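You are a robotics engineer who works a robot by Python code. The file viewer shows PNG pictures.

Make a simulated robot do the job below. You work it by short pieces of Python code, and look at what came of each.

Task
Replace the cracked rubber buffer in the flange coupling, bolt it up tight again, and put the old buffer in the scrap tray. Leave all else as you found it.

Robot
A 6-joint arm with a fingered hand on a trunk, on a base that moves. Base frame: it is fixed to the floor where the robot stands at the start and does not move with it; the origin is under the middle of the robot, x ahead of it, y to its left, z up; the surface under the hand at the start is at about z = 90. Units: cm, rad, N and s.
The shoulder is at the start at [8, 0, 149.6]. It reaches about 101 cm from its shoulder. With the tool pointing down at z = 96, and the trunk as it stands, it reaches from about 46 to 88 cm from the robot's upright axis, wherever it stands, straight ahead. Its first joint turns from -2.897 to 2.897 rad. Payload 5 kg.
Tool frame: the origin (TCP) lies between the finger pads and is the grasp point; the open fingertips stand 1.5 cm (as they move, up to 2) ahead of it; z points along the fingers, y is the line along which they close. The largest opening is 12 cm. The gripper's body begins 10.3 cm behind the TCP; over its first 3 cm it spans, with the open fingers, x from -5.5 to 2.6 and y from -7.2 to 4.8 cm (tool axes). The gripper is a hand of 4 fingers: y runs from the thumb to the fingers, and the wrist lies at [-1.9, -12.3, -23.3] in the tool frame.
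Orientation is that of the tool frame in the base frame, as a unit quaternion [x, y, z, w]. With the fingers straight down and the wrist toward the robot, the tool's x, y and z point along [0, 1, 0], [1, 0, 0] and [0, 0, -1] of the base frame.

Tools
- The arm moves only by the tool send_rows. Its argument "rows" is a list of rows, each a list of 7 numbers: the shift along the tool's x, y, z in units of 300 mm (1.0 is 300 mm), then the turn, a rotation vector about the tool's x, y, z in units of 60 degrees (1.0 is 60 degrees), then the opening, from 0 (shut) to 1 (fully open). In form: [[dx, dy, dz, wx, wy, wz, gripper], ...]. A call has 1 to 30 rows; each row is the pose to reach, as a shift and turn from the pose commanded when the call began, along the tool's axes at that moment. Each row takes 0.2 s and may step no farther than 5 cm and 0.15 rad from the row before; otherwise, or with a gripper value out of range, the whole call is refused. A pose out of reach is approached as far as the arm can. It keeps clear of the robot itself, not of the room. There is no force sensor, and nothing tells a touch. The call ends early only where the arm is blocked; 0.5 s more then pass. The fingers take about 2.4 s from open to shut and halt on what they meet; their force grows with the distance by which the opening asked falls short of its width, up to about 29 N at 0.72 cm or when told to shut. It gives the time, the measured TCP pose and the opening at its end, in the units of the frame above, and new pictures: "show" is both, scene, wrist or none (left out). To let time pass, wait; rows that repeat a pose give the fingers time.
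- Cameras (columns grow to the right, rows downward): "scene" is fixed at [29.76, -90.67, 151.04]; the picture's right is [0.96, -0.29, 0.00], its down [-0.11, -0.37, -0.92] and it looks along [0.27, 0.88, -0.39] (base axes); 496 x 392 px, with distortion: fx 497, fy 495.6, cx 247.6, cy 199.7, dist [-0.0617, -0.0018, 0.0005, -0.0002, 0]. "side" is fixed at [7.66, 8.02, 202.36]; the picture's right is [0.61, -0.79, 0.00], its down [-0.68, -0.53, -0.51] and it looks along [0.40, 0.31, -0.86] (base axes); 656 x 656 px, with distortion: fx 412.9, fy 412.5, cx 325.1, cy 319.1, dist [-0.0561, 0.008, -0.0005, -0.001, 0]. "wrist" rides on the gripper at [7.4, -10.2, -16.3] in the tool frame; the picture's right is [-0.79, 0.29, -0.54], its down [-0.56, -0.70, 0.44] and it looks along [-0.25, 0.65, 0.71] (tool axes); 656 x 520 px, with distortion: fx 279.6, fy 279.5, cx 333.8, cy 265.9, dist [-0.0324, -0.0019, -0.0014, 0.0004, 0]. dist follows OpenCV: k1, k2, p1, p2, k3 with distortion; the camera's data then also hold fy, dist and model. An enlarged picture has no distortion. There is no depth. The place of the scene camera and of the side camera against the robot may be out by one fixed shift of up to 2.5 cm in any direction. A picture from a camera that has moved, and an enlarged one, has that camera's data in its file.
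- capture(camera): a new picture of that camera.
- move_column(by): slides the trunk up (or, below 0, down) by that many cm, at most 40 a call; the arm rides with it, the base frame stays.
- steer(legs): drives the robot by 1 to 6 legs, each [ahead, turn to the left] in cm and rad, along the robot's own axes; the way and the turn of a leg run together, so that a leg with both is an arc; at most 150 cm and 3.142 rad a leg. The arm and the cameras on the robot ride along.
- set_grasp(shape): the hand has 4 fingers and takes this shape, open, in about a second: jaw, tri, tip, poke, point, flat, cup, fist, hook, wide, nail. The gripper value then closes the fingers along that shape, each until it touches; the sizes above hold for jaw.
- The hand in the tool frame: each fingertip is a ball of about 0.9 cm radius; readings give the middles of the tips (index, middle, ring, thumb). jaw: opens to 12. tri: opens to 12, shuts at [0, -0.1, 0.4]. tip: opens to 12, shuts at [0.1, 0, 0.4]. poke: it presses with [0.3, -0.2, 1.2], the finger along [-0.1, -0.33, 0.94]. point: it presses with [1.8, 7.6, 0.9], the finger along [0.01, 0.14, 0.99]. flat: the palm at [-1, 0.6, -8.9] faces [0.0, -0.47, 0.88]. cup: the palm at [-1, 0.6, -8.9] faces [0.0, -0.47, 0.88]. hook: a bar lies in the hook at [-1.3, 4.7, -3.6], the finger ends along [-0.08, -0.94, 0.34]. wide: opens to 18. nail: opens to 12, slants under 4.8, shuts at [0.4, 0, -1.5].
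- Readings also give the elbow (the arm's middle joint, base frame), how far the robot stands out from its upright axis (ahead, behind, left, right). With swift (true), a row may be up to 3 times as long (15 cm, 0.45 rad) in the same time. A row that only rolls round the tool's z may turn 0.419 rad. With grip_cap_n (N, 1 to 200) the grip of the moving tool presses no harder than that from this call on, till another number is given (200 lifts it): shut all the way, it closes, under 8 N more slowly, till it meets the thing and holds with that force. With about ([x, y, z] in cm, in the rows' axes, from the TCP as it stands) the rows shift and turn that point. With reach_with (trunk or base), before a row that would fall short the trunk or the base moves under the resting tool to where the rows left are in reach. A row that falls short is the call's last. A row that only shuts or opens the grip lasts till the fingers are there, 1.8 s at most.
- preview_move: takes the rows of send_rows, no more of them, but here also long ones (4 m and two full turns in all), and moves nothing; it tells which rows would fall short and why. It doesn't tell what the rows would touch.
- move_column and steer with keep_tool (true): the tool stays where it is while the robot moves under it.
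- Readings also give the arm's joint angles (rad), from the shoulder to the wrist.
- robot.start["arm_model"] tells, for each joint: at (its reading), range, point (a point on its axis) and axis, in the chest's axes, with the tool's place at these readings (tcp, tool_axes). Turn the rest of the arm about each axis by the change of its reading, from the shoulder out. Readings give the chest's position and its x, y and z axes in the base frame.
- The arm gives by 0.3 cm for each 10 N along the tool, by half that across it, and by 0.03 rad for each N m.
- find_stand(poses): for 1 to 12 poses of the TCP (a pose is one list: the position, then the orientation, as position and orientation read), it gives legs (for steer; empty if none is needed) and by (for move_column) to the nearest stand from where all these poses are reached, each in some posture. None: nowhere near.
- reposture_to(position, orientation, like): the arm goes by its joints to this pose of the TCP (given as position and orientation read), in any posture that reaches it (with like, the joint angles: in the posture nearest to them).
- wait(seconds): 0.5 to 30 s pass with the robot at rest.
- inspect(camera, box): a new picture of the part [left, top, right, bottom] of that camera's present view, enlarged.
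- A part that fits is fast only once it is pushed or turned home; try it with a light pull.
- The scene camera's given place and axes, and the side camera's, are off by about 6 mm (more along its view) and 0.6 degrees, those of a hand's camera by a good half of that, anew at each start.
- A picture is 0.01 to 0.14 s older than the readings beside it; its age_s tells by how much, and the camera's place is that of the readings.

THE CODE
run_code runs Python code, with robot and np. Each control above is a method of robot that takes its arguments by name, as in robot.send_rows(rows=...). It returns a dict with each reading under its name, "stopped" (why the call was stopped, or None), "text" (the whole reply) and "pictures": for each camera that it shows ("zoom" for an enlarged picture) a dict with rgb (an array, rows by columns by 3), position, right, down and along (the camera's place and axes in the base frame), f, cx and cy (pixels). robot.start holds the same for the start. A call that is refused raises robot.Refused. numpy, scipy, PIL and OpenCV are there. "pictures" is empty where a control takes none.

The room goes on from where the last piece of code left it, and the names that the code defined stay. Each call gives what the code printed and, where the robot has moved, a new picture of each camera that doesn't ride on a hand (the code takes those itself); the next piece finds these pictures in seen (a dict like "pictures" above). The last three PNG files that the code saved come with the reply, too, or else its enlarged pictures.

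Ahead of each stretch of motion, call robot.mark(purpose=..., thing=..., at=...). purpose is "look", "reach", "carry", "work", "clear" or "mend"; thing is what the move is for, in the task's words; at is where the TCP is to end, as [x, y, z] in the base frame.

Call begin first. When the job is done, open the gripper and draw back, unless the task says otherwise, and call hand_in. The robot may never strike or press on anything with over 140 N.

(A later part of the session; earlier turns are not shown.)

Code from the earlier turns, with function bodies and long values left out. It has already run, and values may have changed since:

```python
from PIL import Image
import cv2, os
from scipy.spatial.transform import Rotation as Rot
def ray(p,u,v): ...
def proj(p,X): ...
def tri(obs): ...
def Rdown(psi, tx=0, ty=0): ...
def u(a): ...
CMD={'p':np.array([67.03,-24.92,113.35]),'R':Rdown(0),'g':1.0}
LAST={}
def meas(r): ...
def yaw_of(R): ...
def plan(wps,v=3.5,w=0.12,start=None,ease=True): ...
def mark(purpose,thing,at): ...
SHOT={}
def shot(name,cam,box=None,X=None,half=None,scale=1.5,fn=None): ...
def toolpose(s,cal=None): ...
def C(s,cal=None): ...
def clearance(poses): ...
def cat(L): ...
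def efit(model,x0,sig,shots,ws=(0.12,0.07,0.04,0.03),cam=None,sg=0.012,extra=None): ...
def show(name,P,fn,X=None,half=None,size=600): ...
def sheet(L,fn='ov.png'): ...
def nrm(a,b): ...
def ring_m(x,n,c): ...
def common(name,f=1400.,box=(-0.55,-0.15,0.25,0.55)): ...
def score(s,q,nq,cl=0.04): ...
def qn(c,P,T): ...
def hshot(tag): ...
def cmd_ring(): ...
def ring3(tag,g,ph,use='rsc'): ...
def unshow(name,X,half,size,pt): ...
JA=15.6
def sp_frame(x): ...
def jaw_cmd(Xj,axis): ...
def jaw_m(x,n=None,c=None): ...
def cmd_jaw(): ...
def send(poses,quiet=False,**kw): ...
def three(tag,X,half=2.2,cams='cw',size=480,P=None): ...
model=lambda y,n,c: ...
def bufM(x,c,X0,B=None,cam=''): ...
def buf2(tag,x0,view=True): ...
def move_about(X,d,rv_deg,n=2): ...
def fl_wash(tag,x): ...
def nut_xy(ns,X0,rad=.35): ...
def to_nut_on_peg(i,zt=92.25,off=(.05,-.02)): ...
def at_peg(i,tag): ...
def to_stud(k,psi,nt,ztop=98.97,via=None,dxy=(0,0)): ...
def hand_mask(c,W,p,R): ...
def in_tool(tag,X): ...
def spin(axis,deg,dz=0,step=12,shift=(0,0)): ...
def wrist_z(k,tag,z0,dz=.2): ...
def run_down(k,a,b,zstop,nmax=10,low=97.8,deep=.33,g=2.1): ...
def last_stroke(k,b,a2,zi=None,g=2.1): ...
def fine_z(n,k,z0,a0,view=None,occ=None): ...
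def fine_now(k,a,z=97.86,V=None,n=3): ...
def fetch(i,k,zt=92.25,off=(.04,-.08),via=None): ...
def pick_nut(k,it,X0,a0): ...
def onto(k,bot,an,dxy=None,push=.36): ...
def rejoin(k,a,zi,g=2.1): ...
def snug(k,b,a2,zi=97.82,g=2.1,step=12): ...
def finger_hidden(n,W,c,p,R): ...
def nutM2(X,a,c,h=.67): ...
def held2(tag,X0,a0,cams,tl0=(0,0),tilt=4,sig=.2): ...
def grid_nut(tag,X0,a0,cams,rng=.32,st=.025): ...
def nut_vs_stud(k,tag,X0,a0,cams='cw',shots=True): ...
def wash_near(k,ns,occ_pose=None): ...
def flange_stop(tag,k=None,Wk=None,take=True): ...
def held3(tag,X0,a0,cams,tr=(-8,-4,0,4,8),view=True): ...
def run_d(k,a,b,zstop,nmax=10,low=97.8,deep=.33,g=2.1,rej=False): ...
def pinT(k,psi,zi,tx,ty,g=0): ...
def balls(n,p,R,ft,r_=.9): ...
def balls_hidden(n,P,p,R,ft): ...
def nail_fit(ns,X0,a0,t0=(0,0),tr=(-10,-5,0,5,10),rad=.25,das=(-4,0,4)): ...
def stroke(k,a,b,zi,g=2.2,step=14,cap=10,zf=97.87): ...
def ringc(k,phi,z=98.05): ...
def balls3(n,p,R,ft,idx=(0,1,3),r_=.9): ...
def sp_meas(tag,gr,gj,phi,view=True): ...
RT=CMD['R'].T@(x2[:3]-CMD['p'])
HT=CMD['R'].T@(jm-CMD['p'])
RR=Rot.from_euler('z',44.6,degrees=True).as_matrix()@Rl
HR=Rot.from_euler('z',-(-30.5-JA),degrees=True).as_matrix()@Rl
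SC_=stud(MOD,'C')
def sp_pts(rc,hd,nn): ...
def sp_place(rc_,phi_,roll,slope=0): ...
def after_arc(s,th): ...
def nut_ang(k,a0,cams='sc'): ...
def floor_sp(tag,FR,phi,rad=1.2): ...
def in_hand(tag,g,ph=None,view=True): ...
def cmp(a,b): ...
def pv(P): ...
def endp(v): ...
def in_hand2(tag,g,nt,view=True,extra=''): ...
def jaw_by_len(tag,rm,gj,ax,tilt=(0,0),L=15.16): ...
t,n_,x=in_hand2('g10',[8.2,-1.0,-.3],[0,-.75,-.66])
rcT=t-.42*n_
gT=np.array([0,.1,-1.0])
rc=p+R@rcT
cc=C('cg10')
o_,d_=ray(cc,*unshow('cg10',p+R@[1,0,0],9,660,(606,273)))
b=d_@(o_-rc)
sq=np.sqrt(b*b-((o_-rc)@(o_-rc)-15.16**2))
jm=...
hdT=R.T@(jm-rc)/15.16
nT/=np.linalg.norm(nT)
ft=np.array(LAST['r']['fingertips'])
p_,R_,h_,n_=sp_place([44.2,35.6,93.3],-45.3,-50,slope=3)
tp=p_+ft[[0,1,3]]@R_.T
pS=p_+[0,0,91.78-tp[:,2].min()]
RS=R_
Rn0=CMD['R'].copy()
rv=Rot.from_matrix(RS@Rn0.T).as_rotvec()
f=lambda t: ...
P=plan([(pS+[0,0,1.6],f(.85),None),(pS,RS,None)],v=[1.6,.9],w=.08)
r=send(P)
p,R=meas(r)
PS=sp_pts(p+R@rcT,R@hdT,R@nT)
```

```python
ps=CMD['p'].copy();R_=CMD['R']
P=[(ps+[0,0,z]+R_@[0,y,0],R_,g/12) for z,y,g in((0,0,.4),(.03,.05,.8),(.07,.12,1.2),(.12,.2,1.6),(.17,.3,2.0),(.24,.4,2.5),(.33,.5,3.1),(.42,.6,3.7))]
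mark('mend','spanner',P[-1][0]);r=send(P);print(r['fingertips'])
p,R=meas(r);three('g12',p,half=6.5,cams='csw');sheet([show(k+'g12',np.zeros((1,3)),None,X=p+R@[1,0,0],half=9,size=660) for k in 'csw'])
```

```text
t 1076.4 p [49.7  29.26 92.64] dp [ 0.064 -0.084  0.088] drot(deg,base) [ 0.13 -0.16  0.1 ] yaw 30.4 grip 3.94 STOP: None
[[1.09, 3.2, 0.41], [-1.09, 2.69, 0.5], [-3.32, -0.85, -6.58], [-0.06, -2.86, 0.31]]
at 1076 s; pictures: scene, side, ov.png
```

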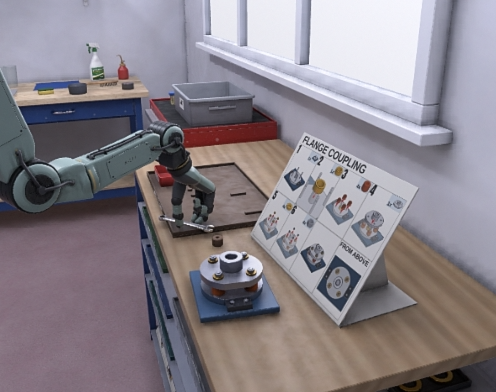

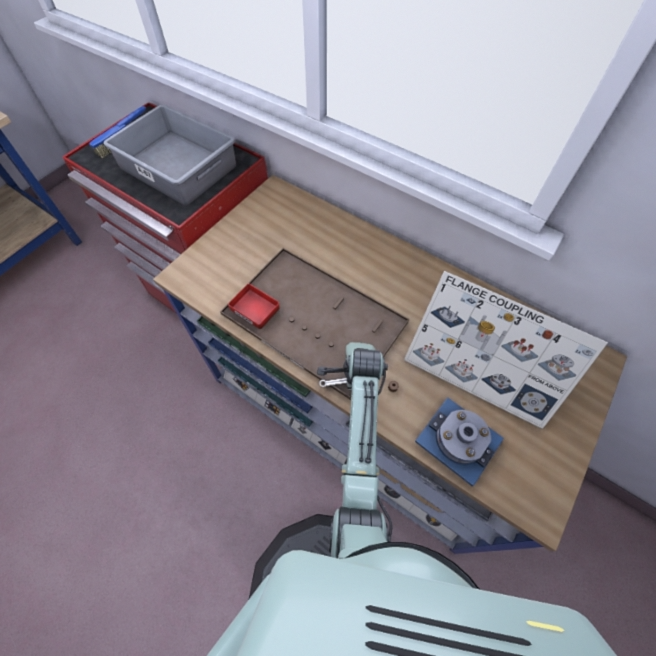

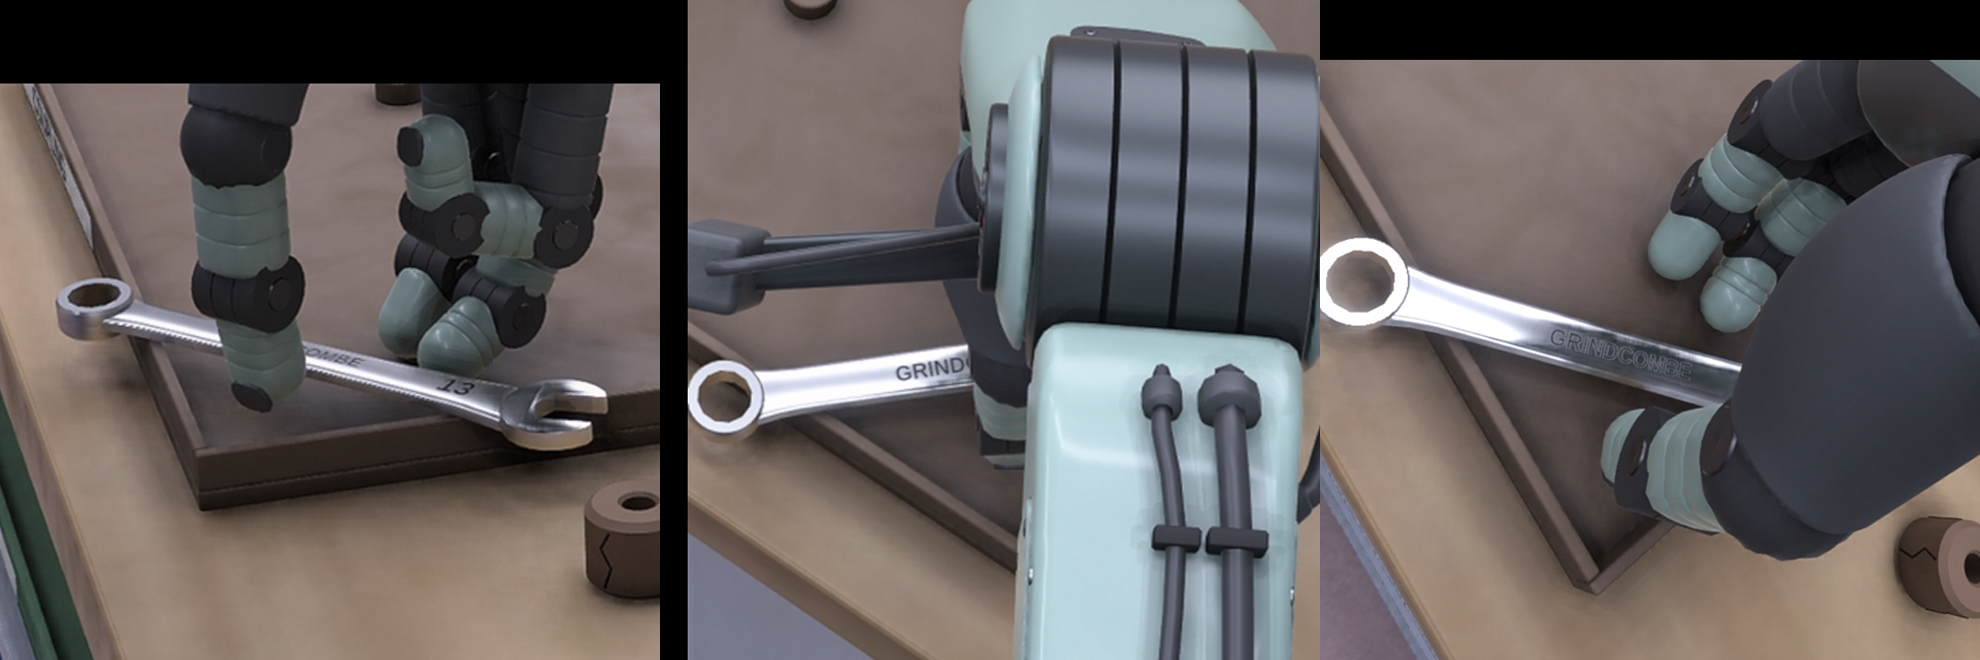

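```python
names=['hg2','hg3','hj1','hg6','hg7']
ims=[common(n)[150:720,350:1000] for n in names]
for n in names: print(n,SHOT[n]['r']['fingertips'][0],SHOT[n]['r']['fingertips'][1],SHOT[n]['r']['fingertips'][3],SHOT[n]['r']['grip_width'])
old=[n for n in SHOT if n.startswith('h') and SHOT[n]['r'].get('shape')=='tri']
for n in old:
    r_=SHOT[n]['r'];print(n,r_['time_s'],r_['grip_width'],r_['fingertips'][0],r_['fingertips'][1],r_['fingertips'][3])
Image.fromarray(np.concatenate([np.concatenate(ims[:3],1),np.concatenate(ims[3:]+[ims[0]*0],1)],0)).save('ov.png')
```

```text
hg2 [1.08, 1.32, 0.49] [-1.11, 1.42, 0.47] [-0.03, -1.54, 0.26] 1.1
hg3 [1.17, 1.29, 0.37] [-1.16, 1.31, 0.44] [-0.01, -1.33, 0.3] 0.95
hj1 [1.17, 1.29, 0.37] [-1.16, 1.31, 0.44] [-0.01, -1.33, 0.3] 0.95
hg6 [1.16, 1.41, 0.52] [-1.14, 1.38, 0.51] [-0.03, -1.59, 0.39] 0.76
hg7 [1.09, 0.8, 0.45] [-1.12, 0.6, 0.32] [0.09, -0.37, 0.09] 0.4
h20 51.8 0.86 [1.14, 1.3, 0.47] [-1.18, 1.44, 0.48] [-0.08, -1.36, 0.34]
h21 52.9 0.86 [1.14, 1.3, 0.47] [-1.18, 1.44, 0.48] [-0.08, -1.36, 0.34]
h22 54.5 0.86 [1.14, 1.3, 0.47] [-1.18, 1.44, 0.48] [-0.08, -1.36, 0.34]
h23 56.3 0.9 [1.12, 1.27, 0.47] [-1.09, 1.47, 0.39] [-0.08, -1.36, 0.34]
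h24 58.1 0.91 [1.12, 1.27, 0.47] [-1.09, 1.47, 0.39] [0.01, -1.42, 0.31]
h29 68.4 0.88 [1.13, 1.32, 0.4] [-1.06, 1.32, 0.53] [-0.02, -1.34, 0.36]
h30 69.6 0.87 [1.13, 1.32, 0.4] [-1.06, 1.32, 0.53] [-0.02, -1.34, 0.36]
h31 71.0 0.87 [1.13, 1.32, 0.4] [-1.06, 1.32, 0.53] [-0.02, -1.34, 0.36]
h34 78.4 0.9 [1.13, 1.32, 0.4] [-1.06, 1.32, 0.53] [0.0, -1.4, 0.22]
h34d 79.7 0.9 [1.13, 1.32, 0.4] [-1.06, 1.32, 0.53] [0.0, -1.4, 0.22]
h35_0 81.1 0.9 [1.13, 1.32, 0.4] [-1.06, 1.32, 0.53] [0.0, -1.4, 0.22]
h35_1 82.3 0.9 [1.13, 1.32, 0.4] [-1.06, 1.32, 0.53] [0.0, -1.4, 0.22]
h35_2 83.6 0.9 [1.13, 1.32, 0.4] [-1.06, 1.32, 0.53] [0.0, -1.4, 0.22]
h35_3 85.1 0.9 [1.13, 1.32, 0.4] [-1.06, 1.32, 0.53] [0.0, -1.4, 0.22]
h35_4 86.6 0.9 [1.13, 1.32, 0.4] [-1.06, 1.32, 0.53] [0.0, -1.4, 0.22]
h36 86.6 0.9 [1.13, 1.32, 0.4] [-1.06, 1.32, 0.53] [0.0, -1.4, 0.22]
h37 87.8 0.86 [1.13, 1.32, 0.4] [-1.18, 1.18, 0.48] [0.03, -1.48, 0.36]
h37b 89.0 0.86 [1.13, 1.32, 0.4] [-1.18, 1.18, 0.48] [0.18, -1.47, 0.41]
h39 91.3 0.85 [1.13, 1.32, 0.4] [-1.11, 1.26, 0.5] [0.0, -1.55, 0.36]
h41 91.9 0.85 [1.13, 1.32, 0.4] [-1.11, 1.26, 0.5] [0.0, -1.55, 0.36]
h41d 93.3 0.86 [1.13, 1.32, 0.4] [-1.11, 1.26, 0.5] [0.0, -1.55, 0.36]
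h42a 95.0 0.77 [1.13, 1.32, 0.4] [-1.11, 1.26, 0.5] [0.09, -1.48, 0.41]
h42b 97.1 0.0 [1.07, 0.73, 0.4] [-1.05, 0.46, 0.55] [0.05, -0.55, 0.26]
h42 97.1 0.0 [1.07, 0.73, 0.4] [-1.05, 0.46, 0.55] [0.05, -0.55, 0.26]
h43 98.8 0.0 [1.07, 0.73, 0.4] [-1.13, 0.54, 0.44] [-0.07, -0.53, 0.29]
h45 103.8 0.85 [1.1, 1.23, 0.54] [-1.16, 1.31, 0.54] [0.08, -1.57, 0.31]
h46 105.2 0.86 [1.1, 1.23, 0.54] [-1.21, 1.31, 0.53] [0.08, -1.57, 0.31]
h47 106.6 0.86 [1.1, 1.23, 0.54] [-1.21, 1.31, 0.53] [0.08, -1.57, 0.31]
h48 107.8 0.86 [1.1, 1.23, 0.54] [-1.21, 1.31, 0.53] [0.08, -1.57, 0.31]
h49 109.3 0.86 [1.1, 1.23, 0.54] [-1.21, 1.31, 0.53] [0.08, -1.57, 0.31]
h51 111.8 0.75 [1.1, 1.23, 0.54] [-1.14, 1.22, 0.46] [0.08, -1.57, 0.31]
h52 113.1 0.74 [1.1, 1.23, 0.54] [-1.14, 1.22, 0.46] [0.08, -1.57, 0.31]
h54 116.9 0.75 [1.23, 1.17, 0.52] [-1.14, 1.22, 0.46] [0.02, -1.6, 0.32]
h55 118.8 0.75 [1.23, 1.17, 0.52] [-1.14, 1.22, 0.46] [0.02, -1.6, 0.32]
h56 120.3 0.75 [1.23, 1.17, 0.52] [-1.14, 1.22, 0.46] [0.12, -1.65, 0.35]
h57 122.6 0.75 [1.11, 1.16, 0.44] [-1.14, 1.22, 0.46] [-0.08, -1.47, 0.25]
h58 125.1 0.75 [1.11, 1.16, 0.44] [-1.14, 1.22, 0.46] [-0.04, -1.63, 0.28]
h59 127.0 0.74 [1.11, 1.16, 0.44] [-1.14, 1.22, 0.46] [0.09, -1.57, 0.32]
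h60 128.7 0.63 [1.11, 1.16, 0.44] [-1.14, 1.22, 0.46] [0.02, -1.52, 0.29]
h61 130.4 0.63 [1.11, 1.16, 0.44] [-1.14, 1.22, 0.46] [0.02, -1.52, 0.29]
h62 133.0 0.63 [1.11, 1.16, 0.44] [-1.1, 1.2, 0.45] [0.02, -1.65, 0.34]
h63 137.3 0.71 [1.11, 1.16, 0.44] [-1.03, 1.21, 0.5] [-0.02, -1.54, 0.29]
hg2 966.6 1.1 [1.08, 1.32, 0.49] [-1.11, 1.42, 0.47] [-0.03, -1.54, 0.26]
hg3 968.1 0.95 [1.17, 1.29, 0.37] [-1.16, 1.31, 0.44] [-0.01, -1.33, 0.3]
hj1 970.3 0.95 [1.17, 1.29, 0.37] [-1.16, 1.31, 0.44] [-0.01, -1.33, 0.3]
hj2 972.3 0.55 [0.99, 0.81, 0.38] [-1.14, 0.67, 0.19] [0.08, -0.42, 0.08]
hk1 972.3 0.55 [0.99, 0.81, 0.38] [-1.14, 0.67, 0.19] [0.08, -0.42, 0.08]
hk2 974.0 0.23 [1.16, 0.91, 0.44] [-1.03, 0.65, 0.55] [0.04, -1.28, 0.32]
hg6 1070.0 0.76 [1.16, 1.41, 0.52] [-1.14, 1.38, 0.51] [-0.03, -1.59, 0.39]
hg7 1070.9 0.4 [1.09, 0.8, 0.45] [-1.12, 0.6, 0.32] [0.09, -0.37, 0.09]
hg8 1072.1 0.22 [1.02, 0.68, 0.26] [-1.08, 0.68, 0.32] [0.14, -0.25, 0.08]
hg9 1072.1 0.22 [1.02, 0.68, 0.26] [-1.08, 0.68, 0.32] [0.14, -0.25, 0.08]
at 1076 s; pictures: ov.png
```

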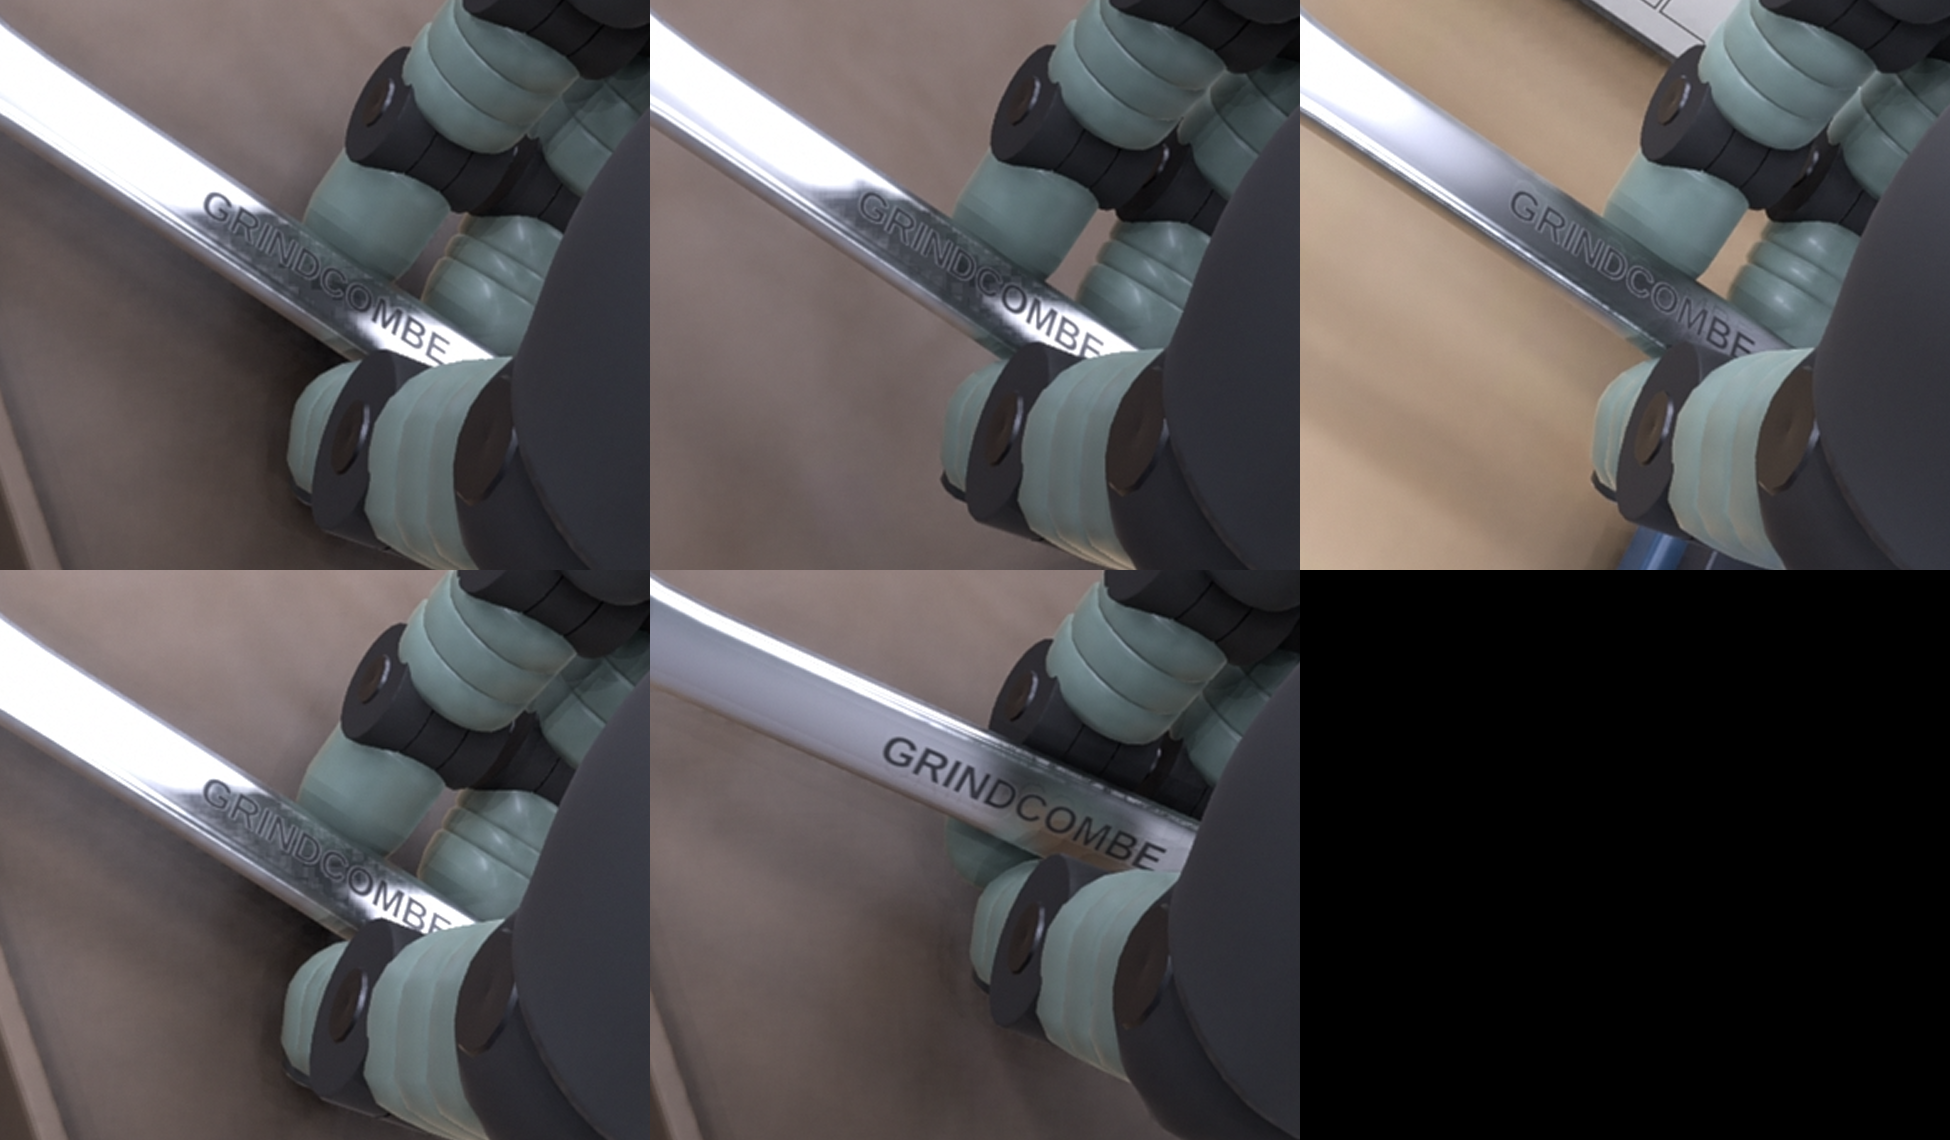

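```python
def tool_cam(n):
    s=SHOT[n];p,R=meas(s['r']);c=dict(C(n));p,R=toolpose(s)
    for k in('right','down','along'): c[k]=R.T@c[k]
    c['position']=R.T@(c['position']-p);return c
tc=[tool_cam(n) for n in SHOT if SHOT[n]['cam']=='wrist'];M_={k:np.median([c[k] for c in tc],0) for k in('position','right','down','along')};print(M_)
Mm=Rot.from_matrix(np.stack([M_['right'],M_['down'],M_['along']],1)).as_matrix()
Fl=np.diag([1.,-1,-1])
def hand_cam(n):
    """wrist camera in a hand-fixed frame with z up (x as the tool's, y and z reversed)"""
    c=dict(C(n));c.update(position=Fl@M_['position'],right=Fl@Mm[:,0],down=Fl@Mm[:,1],along=Fl@Mm[:,2]);return c
def grip_fit(n,g=(8.3,-.1,-.4),show_=False):
    c=hand_cam(n);best=None;X=Fl@np.array(g)
    def hm(x,n_,c_):
        o,F=sp_frame(x);L=[ring_m(x,0,0)]
        return cat(L)
    gq=np.arange(-.8,.81,.05);D=np.stack(np.meshgrid(gq,gq,[0.],indexing='ij'),-1).reshape(-1,3)
    for a0 in(0,15):
        x=np.r_[X,0,0,a0,.746,1.023];q,nq=qn(c,*ring_m(x,0,0));J=(proj(c,X+np.eye(3)*.1)-proj(c,X))*10;s=score(SHOT[n],q[None]+(D@J)[:,None],nq);x[:3]+=D[s.argmax()]
        for _ in range(2): x,sd=efit(hm,x,[.4,.4,.4,6,6,8,.0005,.0005],[n],ws=(.12,.06,.04,.03),cam=lambda x,n_:c)
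        q,nq=qn(c,*ring_m(x,0,0));sc=float(np.ravel(score(SHOT[n],q[None],nq))[0])
        if best is None or sc>best[0]: best=(sc,x)
    sc,x=best;t=Fl@x[:3];pitch=x[3];roll=x[4];mid=t[2]+.42-np.radians(pitch)*t[0]
    print(n,'ring',t.round(2),'pitch(ring down +) %.1f roll(n to thumb +) %.1f'%(pitch,roll),'mid at x=0: %.2f'%mid,'score %.2f'%sc);return x
for n in ['h20','h24','h31','h36','h41','h42a','h45','h49','h54','h58','h63','hg2','hg3','hj1','hg6']:
    try: grip_fit(n)
    except Exception as e: print(n,repr(e))
print([ (n,SHOT[n]['r']['time_s']) for n in SHOT if SHOT[n]['cam']=='wrist' and SHOT[n]['r'].get('shape')=='tri' and 137<SHOT[n]['r']['time_s']<400])
```

```text
{'position': array([  7.073, -10.088, -16.023]), 'right': array([-0.787,  0.291, -0.545]), 'down': array([-0.563, -0.701,  0.438]), 'along': array([-0.255,  0.651,  0.715])}
h20 ring [ 8.83 -0.25 -0.31] pitch(ring down +) -1.2 roll(n to thumb +) -2.5 mid at x=0: 0.30 score 1.00
h24 ring [ 8.72 -0.22 -0.44] pitch(ring down +) -2.0 roll(n to thumb +) -2.0 mid at x=0: 0.29 score 0.91
h31 ring [ 8.3   0.02 -0.43] pitch(ring down +) -2.6 roll(n to thumb +) -1.1 mid at x=0: 0.37 score 1.00
h36 ring [ 8.32  0.09 -0.63] pitch(ring down +) -4.4 roll(n to thumb +) -2.5 mid at x=0: 0.44 score 0.74
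h41 ring [ 8.28  0.19 -0.67] pitch(ring down +) -5.1 roll(n to thumb +) -1.3 mid at x=0: 0.49 score 0.94
h42a ring [ 8.3   0.16 -0.64] pitch(ring down +) -5.2 roll(n to thumb +) -2.3 mid at x=0: 0.54 score 0.90
h45 ring [ 8.35 -0.15 -0.4 ] pitch(ring down +) -0.4 roll(n to thumb +) -2.6 mid at x=0: 0.08 score 0.99
h49 ring [ 8.31 -0.17 -0.51] pitch(ring down +) -0.9 roll(n to thumb +) -2.5 mid at x=0: 0.04 score 1.00
h54 ring [ 8.36 -0.11 -0.56] pitch(ring down +) -1.2 roll(n to thumb +) -1.3 mid at x=0: 0.04 score 1.00
h58 ring [ 8.36  0.08 -0.3 ] pitch(ring down +) -0.1 roll(n to thumb +) -1.6 mid at x=0: 0.13 score 1.00
h63 ring [ 8.33 -0.02 -0.4 ] pitch(ring down +) -0.8 roll(n to thumb +) -1.6 mid at x=0: 0.14 score 1.00
hg2 ring [ 8.27  0.08 -0.4 ] pitch(ring down +) 0.2 roll(n to thumb +) -3.2 mid at x=0: 0.00 score 1.00
hg3 ring [ 8.24 -0.06 -0.72] pitch(ring down +) -1.4 roll(n to thumb +) -0.9 mid at x=0: -0.10 score 1.00
hj1 ring [ 8.23 -0.06 -0.76] pitch(ring down +) -1.4 roll(n to thumb +) -0.2 mid at x=0: -0.13 score 0.99
hg6 ring [ 8.15 -0.23 -0.3 ] pitch(ring down +) 0.2 roll(n to thumb +) -1.6 mid at x=0: 0.10 score 1.00
[('h63', 137.3), ('w63', 137.3)]
at 1076 s; pictures: none, as the robot has not moved
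```

```python
p,R=meas(LAST['r']);Xs=p+R@[1,0,0]
g,e=tri([(C('cg12'),*unshow('cg12',Xs,9,660,(94,294))),(C('sg12'),*unshow('sg12',Xs,9,660,(724-660,397)))]);print(g,e)
gj=g+15.16*u(-44.5)-[0,0,.42]
shot('sq','side',X=g,half=4,fn='t');shot('cq','scene',X=g,half=4,fn='t');shot('rq','wrist',X=g,half=3,fn='t');shot('cj','scene',X=gj,half=4,fn='t');os.remove('t.png')
xr=ring3('q',g,135.5,use='sc');rm=xr[:3]-[0,0,.42];xj=jaw_by_len('cj',rm,gj,-30)
sheet([show(k+'q',ring_m(xr,0,0)[0],None,X=xr[:3],half=2,size=450) for k in 'scr']+[show('cj',jaw_m(xj)[0],None,X=xj[:3],half=2,size=450)])
```

```text
[43.357 34.784 92.472] [0.03, 0.03]
ring [ 43.38   34.799  92.434  -2.206  -1.983 136.572] [0.99, 0.94]
jaw [ 54.335  24.321  92.112  -2.102  -2.039 -29.383] 0.88 handle dir -43.7
at 1076 s; pictures: ov.png
```

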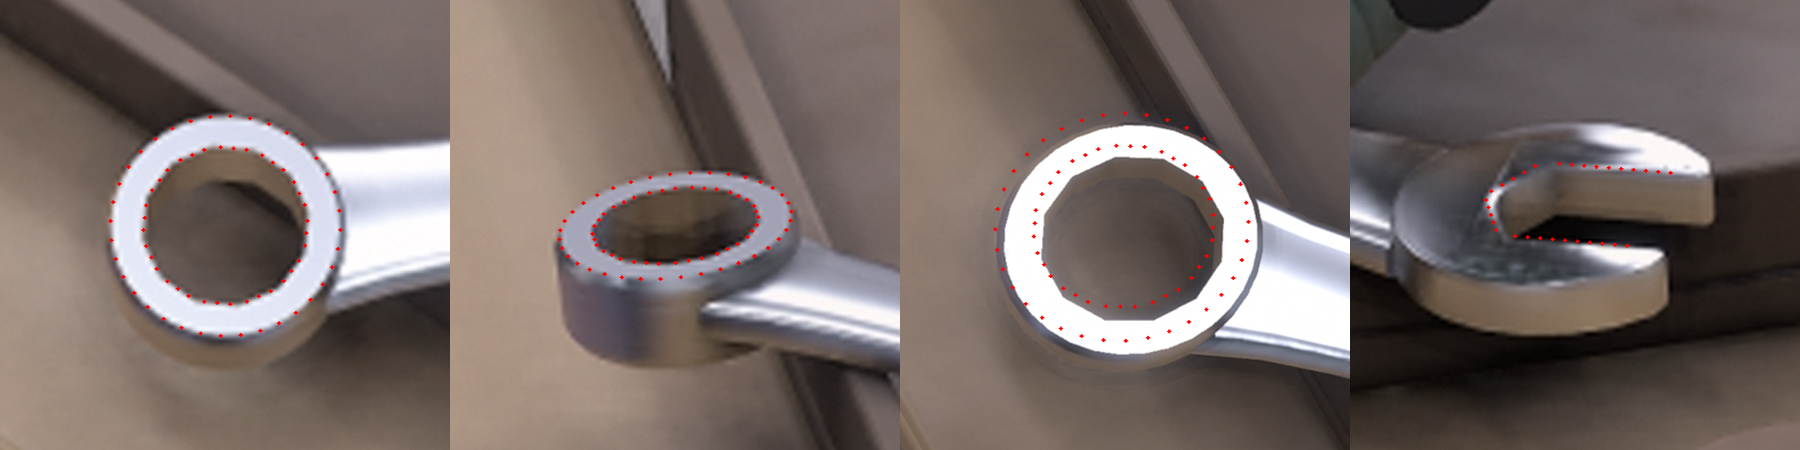

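```python
xj[2]=92.06;dv=xj[:3]-rm;hd=dv/np.linalg.norm(dv);phi=np.degrees(np.arctan2(dv[1],dv[0]))
Rg=Rdown(phi+90,tx=-3.5)
gp=rm+8.25*hd-Rg@np.array([0,-.1,0]);gp[2]=92.2;print(gp,phi)
ps=CMD['p'].copy()
P=plan([((ps+gp)/2+[0,0,.25],Rot.from_matrix(CMD['R']).mean([0.5]).as_matrix() if 0 else Rdown((yaw_of(CMD['R'])+phi+90)/2,tx=3,ty=2.5),3.0),(gp,Rg,1.9)],v=.5,w=.09);print(len(P))
mark('mend','spanner',gp);r=send(P,grip_cap_n=7.5);print(r['fingertips'])
hshot('q1');grip_fit('hq1');cmp('hg6','hq1')
```

```text
[49.411 29.169 92.2  ] -43.72757328013256
6
t 1078.1 p [49.37 29.21 92.43] dp [-0.041  0.041  0.23 ] drot(deg,base) [ 0.06 -0.35  0.03] yaw 46.3 grip 1.83 STOP: None
[[1.14, 1.87, 0.47], [-1.1, 1.78, 0.53], [-3.22, -0.73, -6.47], [0.02, -1.84, 0.25]]
hq1 ring [ 8.23 -0.18 -0.27] pitch(ring down +) 0.1 roll(n to thumb +) -0.5 mid at x=0: 0.12 score 1.00
at 1078 s; pictures: scene, side, ov.png
```

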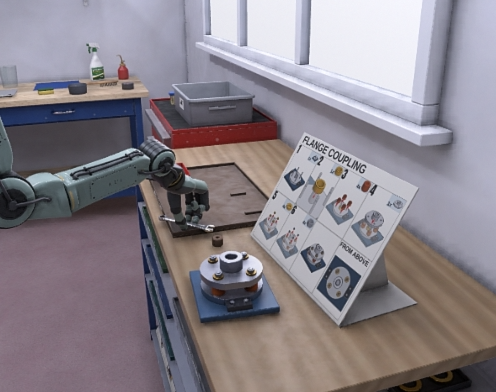

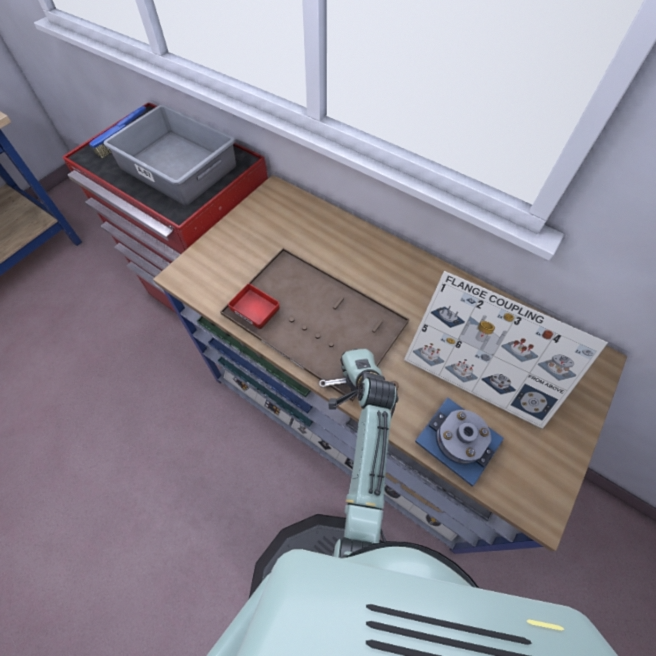

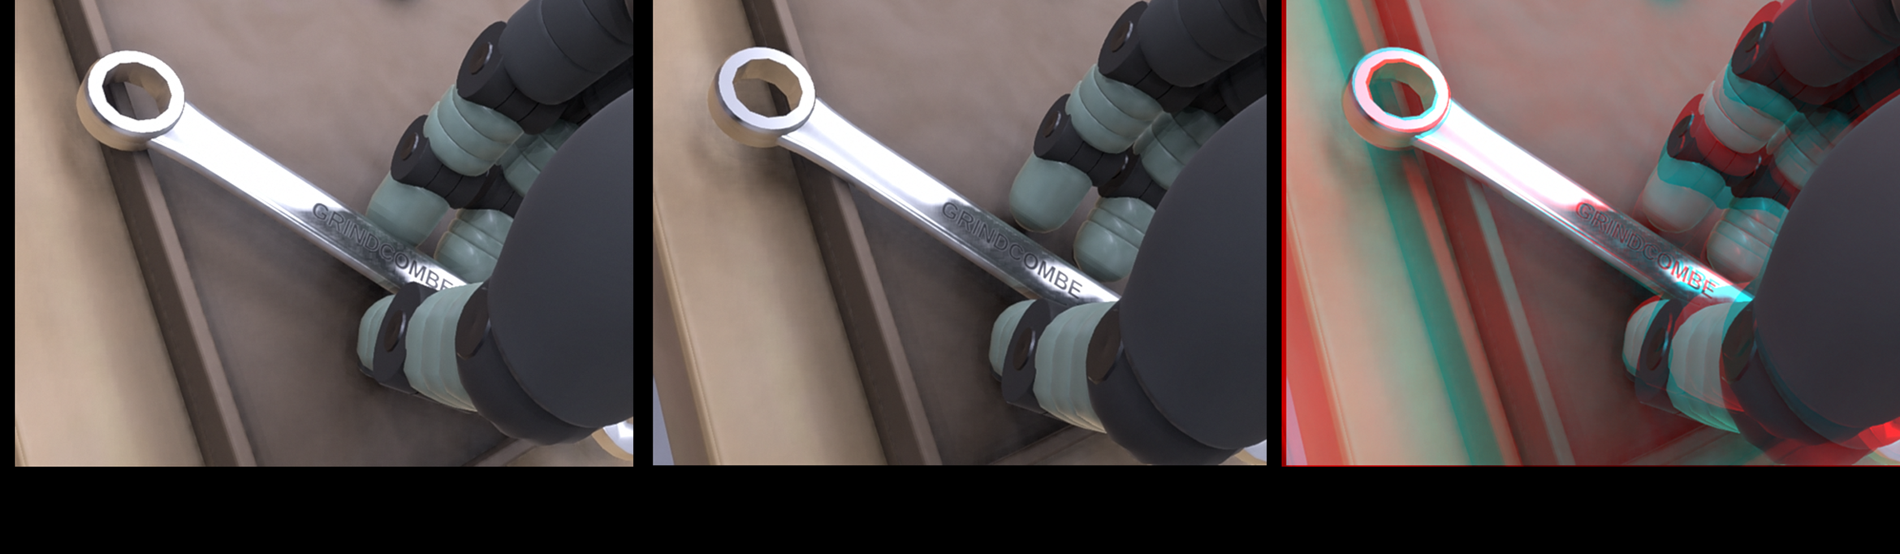

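```python
gp=gp+[0,0,.06]
r=send([(gp,Rg,1.9/12),(gp,Rg,0),(gp,Rg,0)],grip_cap_n=7.5);print(r['fingertips'])
hshot('q2');grip_fit('hq2');cmp('h49','hq2')
```

```text
t 1079.8 p [49.4  28.99 92.37] dp [-0.011 -0.179  0.11 ] drot(deg,base) [ 0.05 -0.09 -0.11] yaw 46.2 grip 0.84 STOP: None
[[1.06, 1.29, 0.5], [-1.09, 1.3, 0.54], [-3.31, -0.8, -7.29], [0.0, -1.5, 0.34]]
hq2 ring [ 8.21 -0.17 -0.23] pitch(ring down +) 0.4 roll(n to thumb +) -2.3 mid at x=0: 0.14 score 0.99
at 1080 s; pictures: scene, side, ov.png
```

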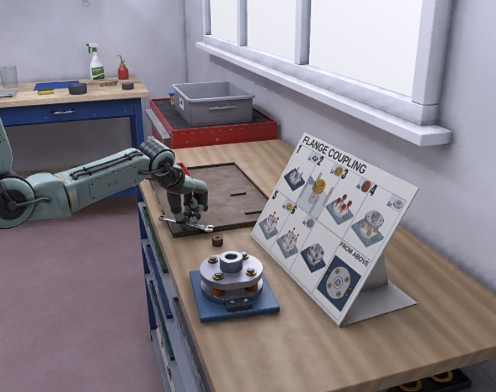

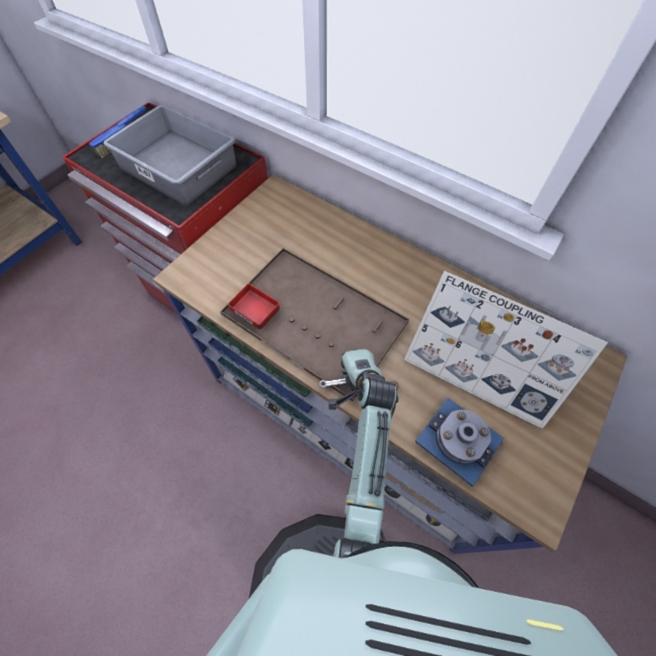

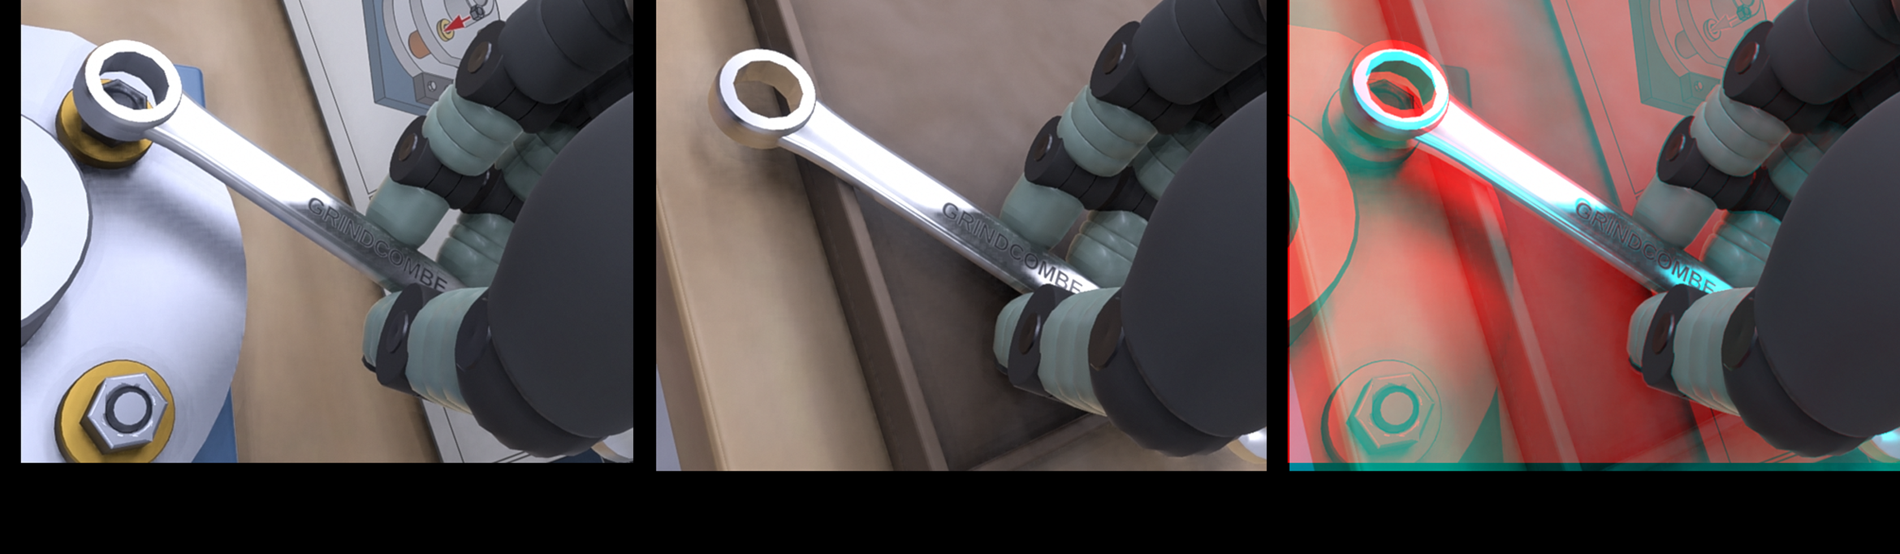

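```python
mark('carry','spanner',gp+[0,0,1.3])
r=send([(gp+[0,0,z],Rg,0) for z in(.25,.7,1.3)]);print(r['fingertips'])
hshot('q3');grip_fit('hq3');cmp('hq2','hq3')
```

```text
t 1080.8 p [49.39 29.14 93.5 ] dp [-0.021 -0.029 -0.06 ] drot(deg,base) [ 0.05 -0.09 -0.11] yaw 46.2 grip 0.83 STOP: None
[[1.06, 1.29, 0.5], [-1.09, 1.3, 0.54], [-3.36, -0.46, -7.75], [0.0, -1.5, 0.34]]
hq3 ring [ 8.22 -0.15 -0.1 ] pitch(ring down +) 1.1 roll(n to thumb +) -2.8 mid at x=0: 0.17 score 1.00
at 1081 s; pictures: scene, side, ov.png
```

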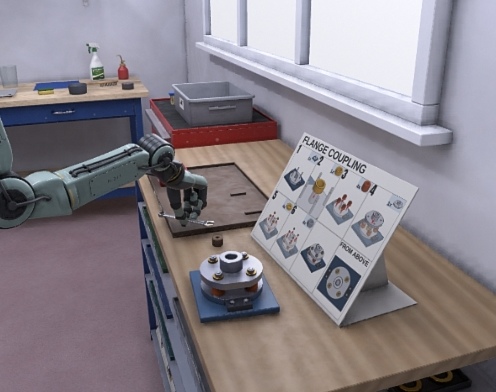

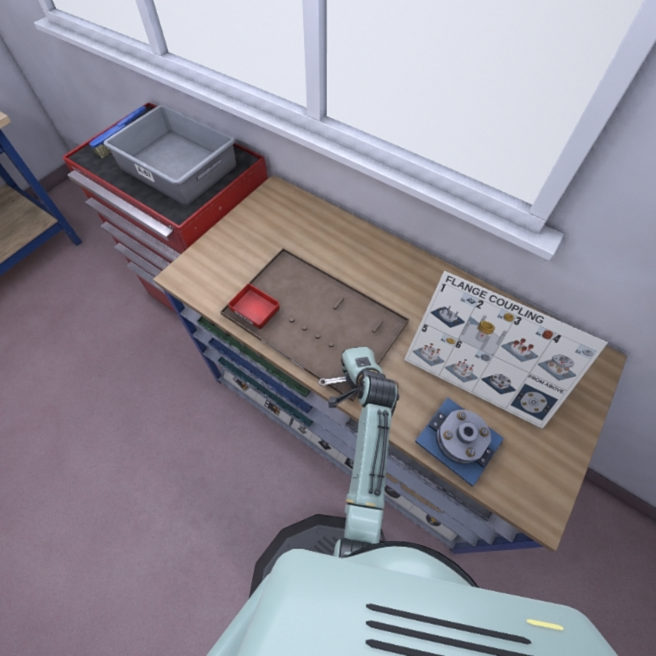

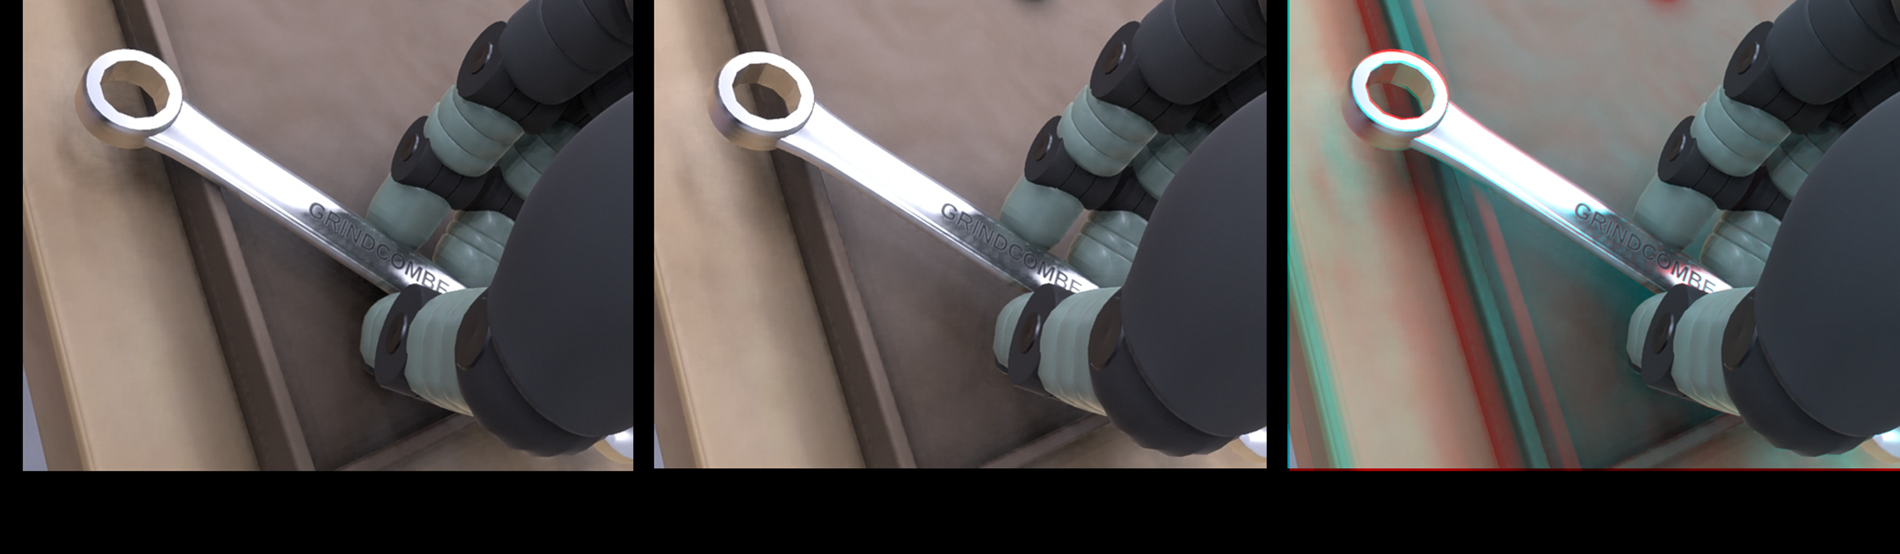

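```python
def sp_world(tag,gr,gj,phi,use='sc',view=True):
    shot('s'+tag,'side',X=gr,half=4,fn='t');shot('c'+tag,'scene',X=gr,half=4,fn='t');shot('cj'+tag,'scene',X=gj,half=4,fn='t');os.remove('t.png')
    x=ring3(tag,gr,phi+180,use=use);j=jaw_by_len('cj'+tag,x[:3]-[0,0,.42],gj,phi+14.3,tilt=x[3:5])
    if view: sheet([show(k+tag,ring_m(x,0,0)[0],None,X=x[:3],half=2,size=450) for k in 'sc']+[show('cj'+tag,jaw_m(j)[0],None,X=j[:3],half=2,size=450)])
    return x,j
x2,j2=sp_world('q4',xr[:3]+[0,0,1.1],xj[:3]+[0,0,1.3],phi)
def set_all(x2,j2):
    global RT,HT,RR,HR,JA
    rm=x2[:3]-[0,0,.42];h=(j2[:3]-rm);h/=np.linalg.norm(h);n=nrm(x2[3],x2[4]);n-=h*(n@h);n/=np.linalg.norm(n);JA=14.4
    RR=np.stack([h,np.cross(n,h),n],1).T@CMD['R'];HR=RR.copy();RT=CMD['R'].T@(x2[:3]-CMD['p']);HT=CMD['R'].T@(j2[:3]-CMD['p']);print('RT',RT,'HT',HT,'tool z when level',RR[:,2])
set_all(x2,j2)
```

```text
ring [ 43.355  34.84   93.508  -1.149   0.268 136.988] [0.97, 0.94]
jaw [ 54.494  24.559  93.316  -1.169   0.462 -28.65 ] 0.99 handle dir -42.7
RT [ 8.296 -0.091  0.046] HT [-6.86   0.167  0.255] tool z when level [-0.014  0.051 -0.999]
at 1081 s; pictures: ov.png
```

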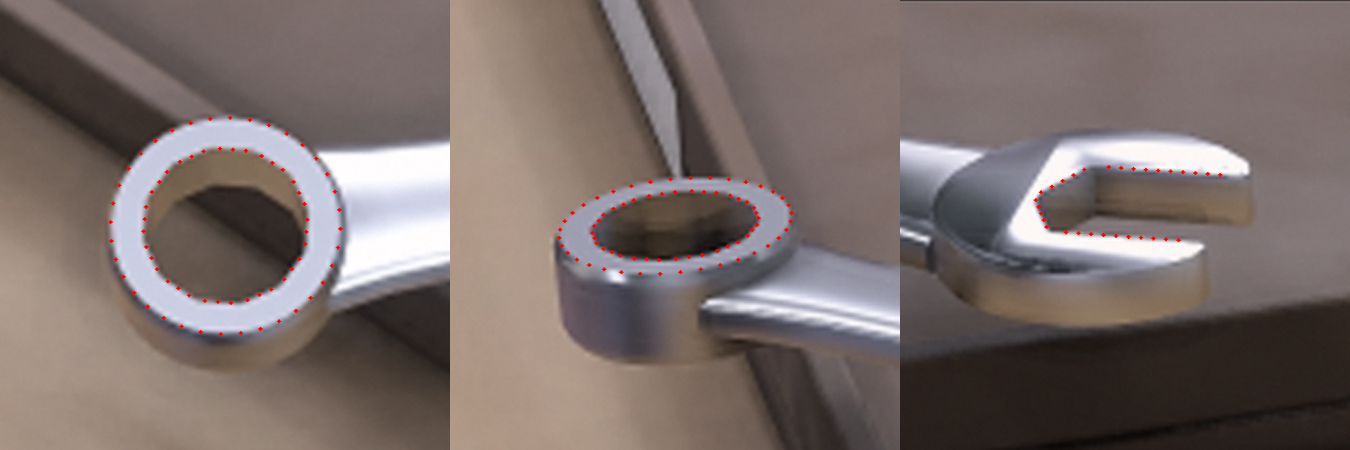

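```python
JA=14.3;axC=50.3-120;ps=CMD['p'].copy()
p1,R1=jaw_cmd(np.r_[SC_[:2],97.72]-1.8*u(axC),axC)
P=plan([(ps+[.6,-1.5,3.6],jaw_cmd(SC_,-32)[1],None),(p1+[-1.5,8,1.5],jaw_cmd(SC_,axC+9)[1],None),(p1+[-.3,1.5,.6],R1,None),(p1,R1,None)],v=[2,3.2,2.4,1.0],w=.11);clearance(P)
print([(p_+R_@HT).round(1).tolist() for p_,R_,_ in P])
mark('carry','spanner',p1);r=send(P);print(r['fingertips'])
hshot('q5');grip_fit('hq5')
x2,j2=sp_world('q5',cmd_ring(),cmd_jaw(),axC-JA,use='s');print('jaw - cmd',j2[:3]-cmd_jaw(),'ring - cmd',x2[:3]-cmd_ring())
```

```text
clear wrist/hand/cam [26.502  6.36  27.874] ik err 0.0 q end [-0.125 -0.066  0.     1.918 -0.015 -1.155  0.045]
[[54.5, 24.4, 94.2], [54.7, 23.5, 96.1], [54.9, 22.0, 97.2], [55.1, 19.1, 98.0], [55.2, 15.5, 98.7], [55.3, 11.8, 99.1], [55.4, 8.7, 99.2], [55.4, 5.8, 99.0], [55.4, 3.2, 98.5], [55.6, 1.8, 98.1], [55.8, 1.1, 97.8], [55.8, 0.9, 97.7]]
t 1083.7 p [55.01  7.68 98.19] dp [-0.013 -0.038  0.122] drot(deg,base) [-0.01  0.11  0.08] yaw 5.0 grip 0.73 STOP: None
[[1.06, 1.29, 0.5], [-1.09, 1.3, 0.54], [-3.36, -0.46, -7.75], [0.04, -1.55, 0.43]]
hq5 ring [ 8.24 -0.   -0.04] pitch(ring down +) 1.4 roll(n to thumb +) -1.7 mid at x=0: 0.17 score 1.00
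ring [54.291 15.99  98.098 -0.649  0.326 94.618] [1.0]
jaw [ 55.516   0.88   97.865  -2.62   -0.637 -70.246] 0.84 handle dir -85.4
jaw - cmd [-0.28  -0.023  0.145] ring - cmd [ 0.074  0.015 -0.042]
at 1084 s; pictures: scene, side, ov.png
```

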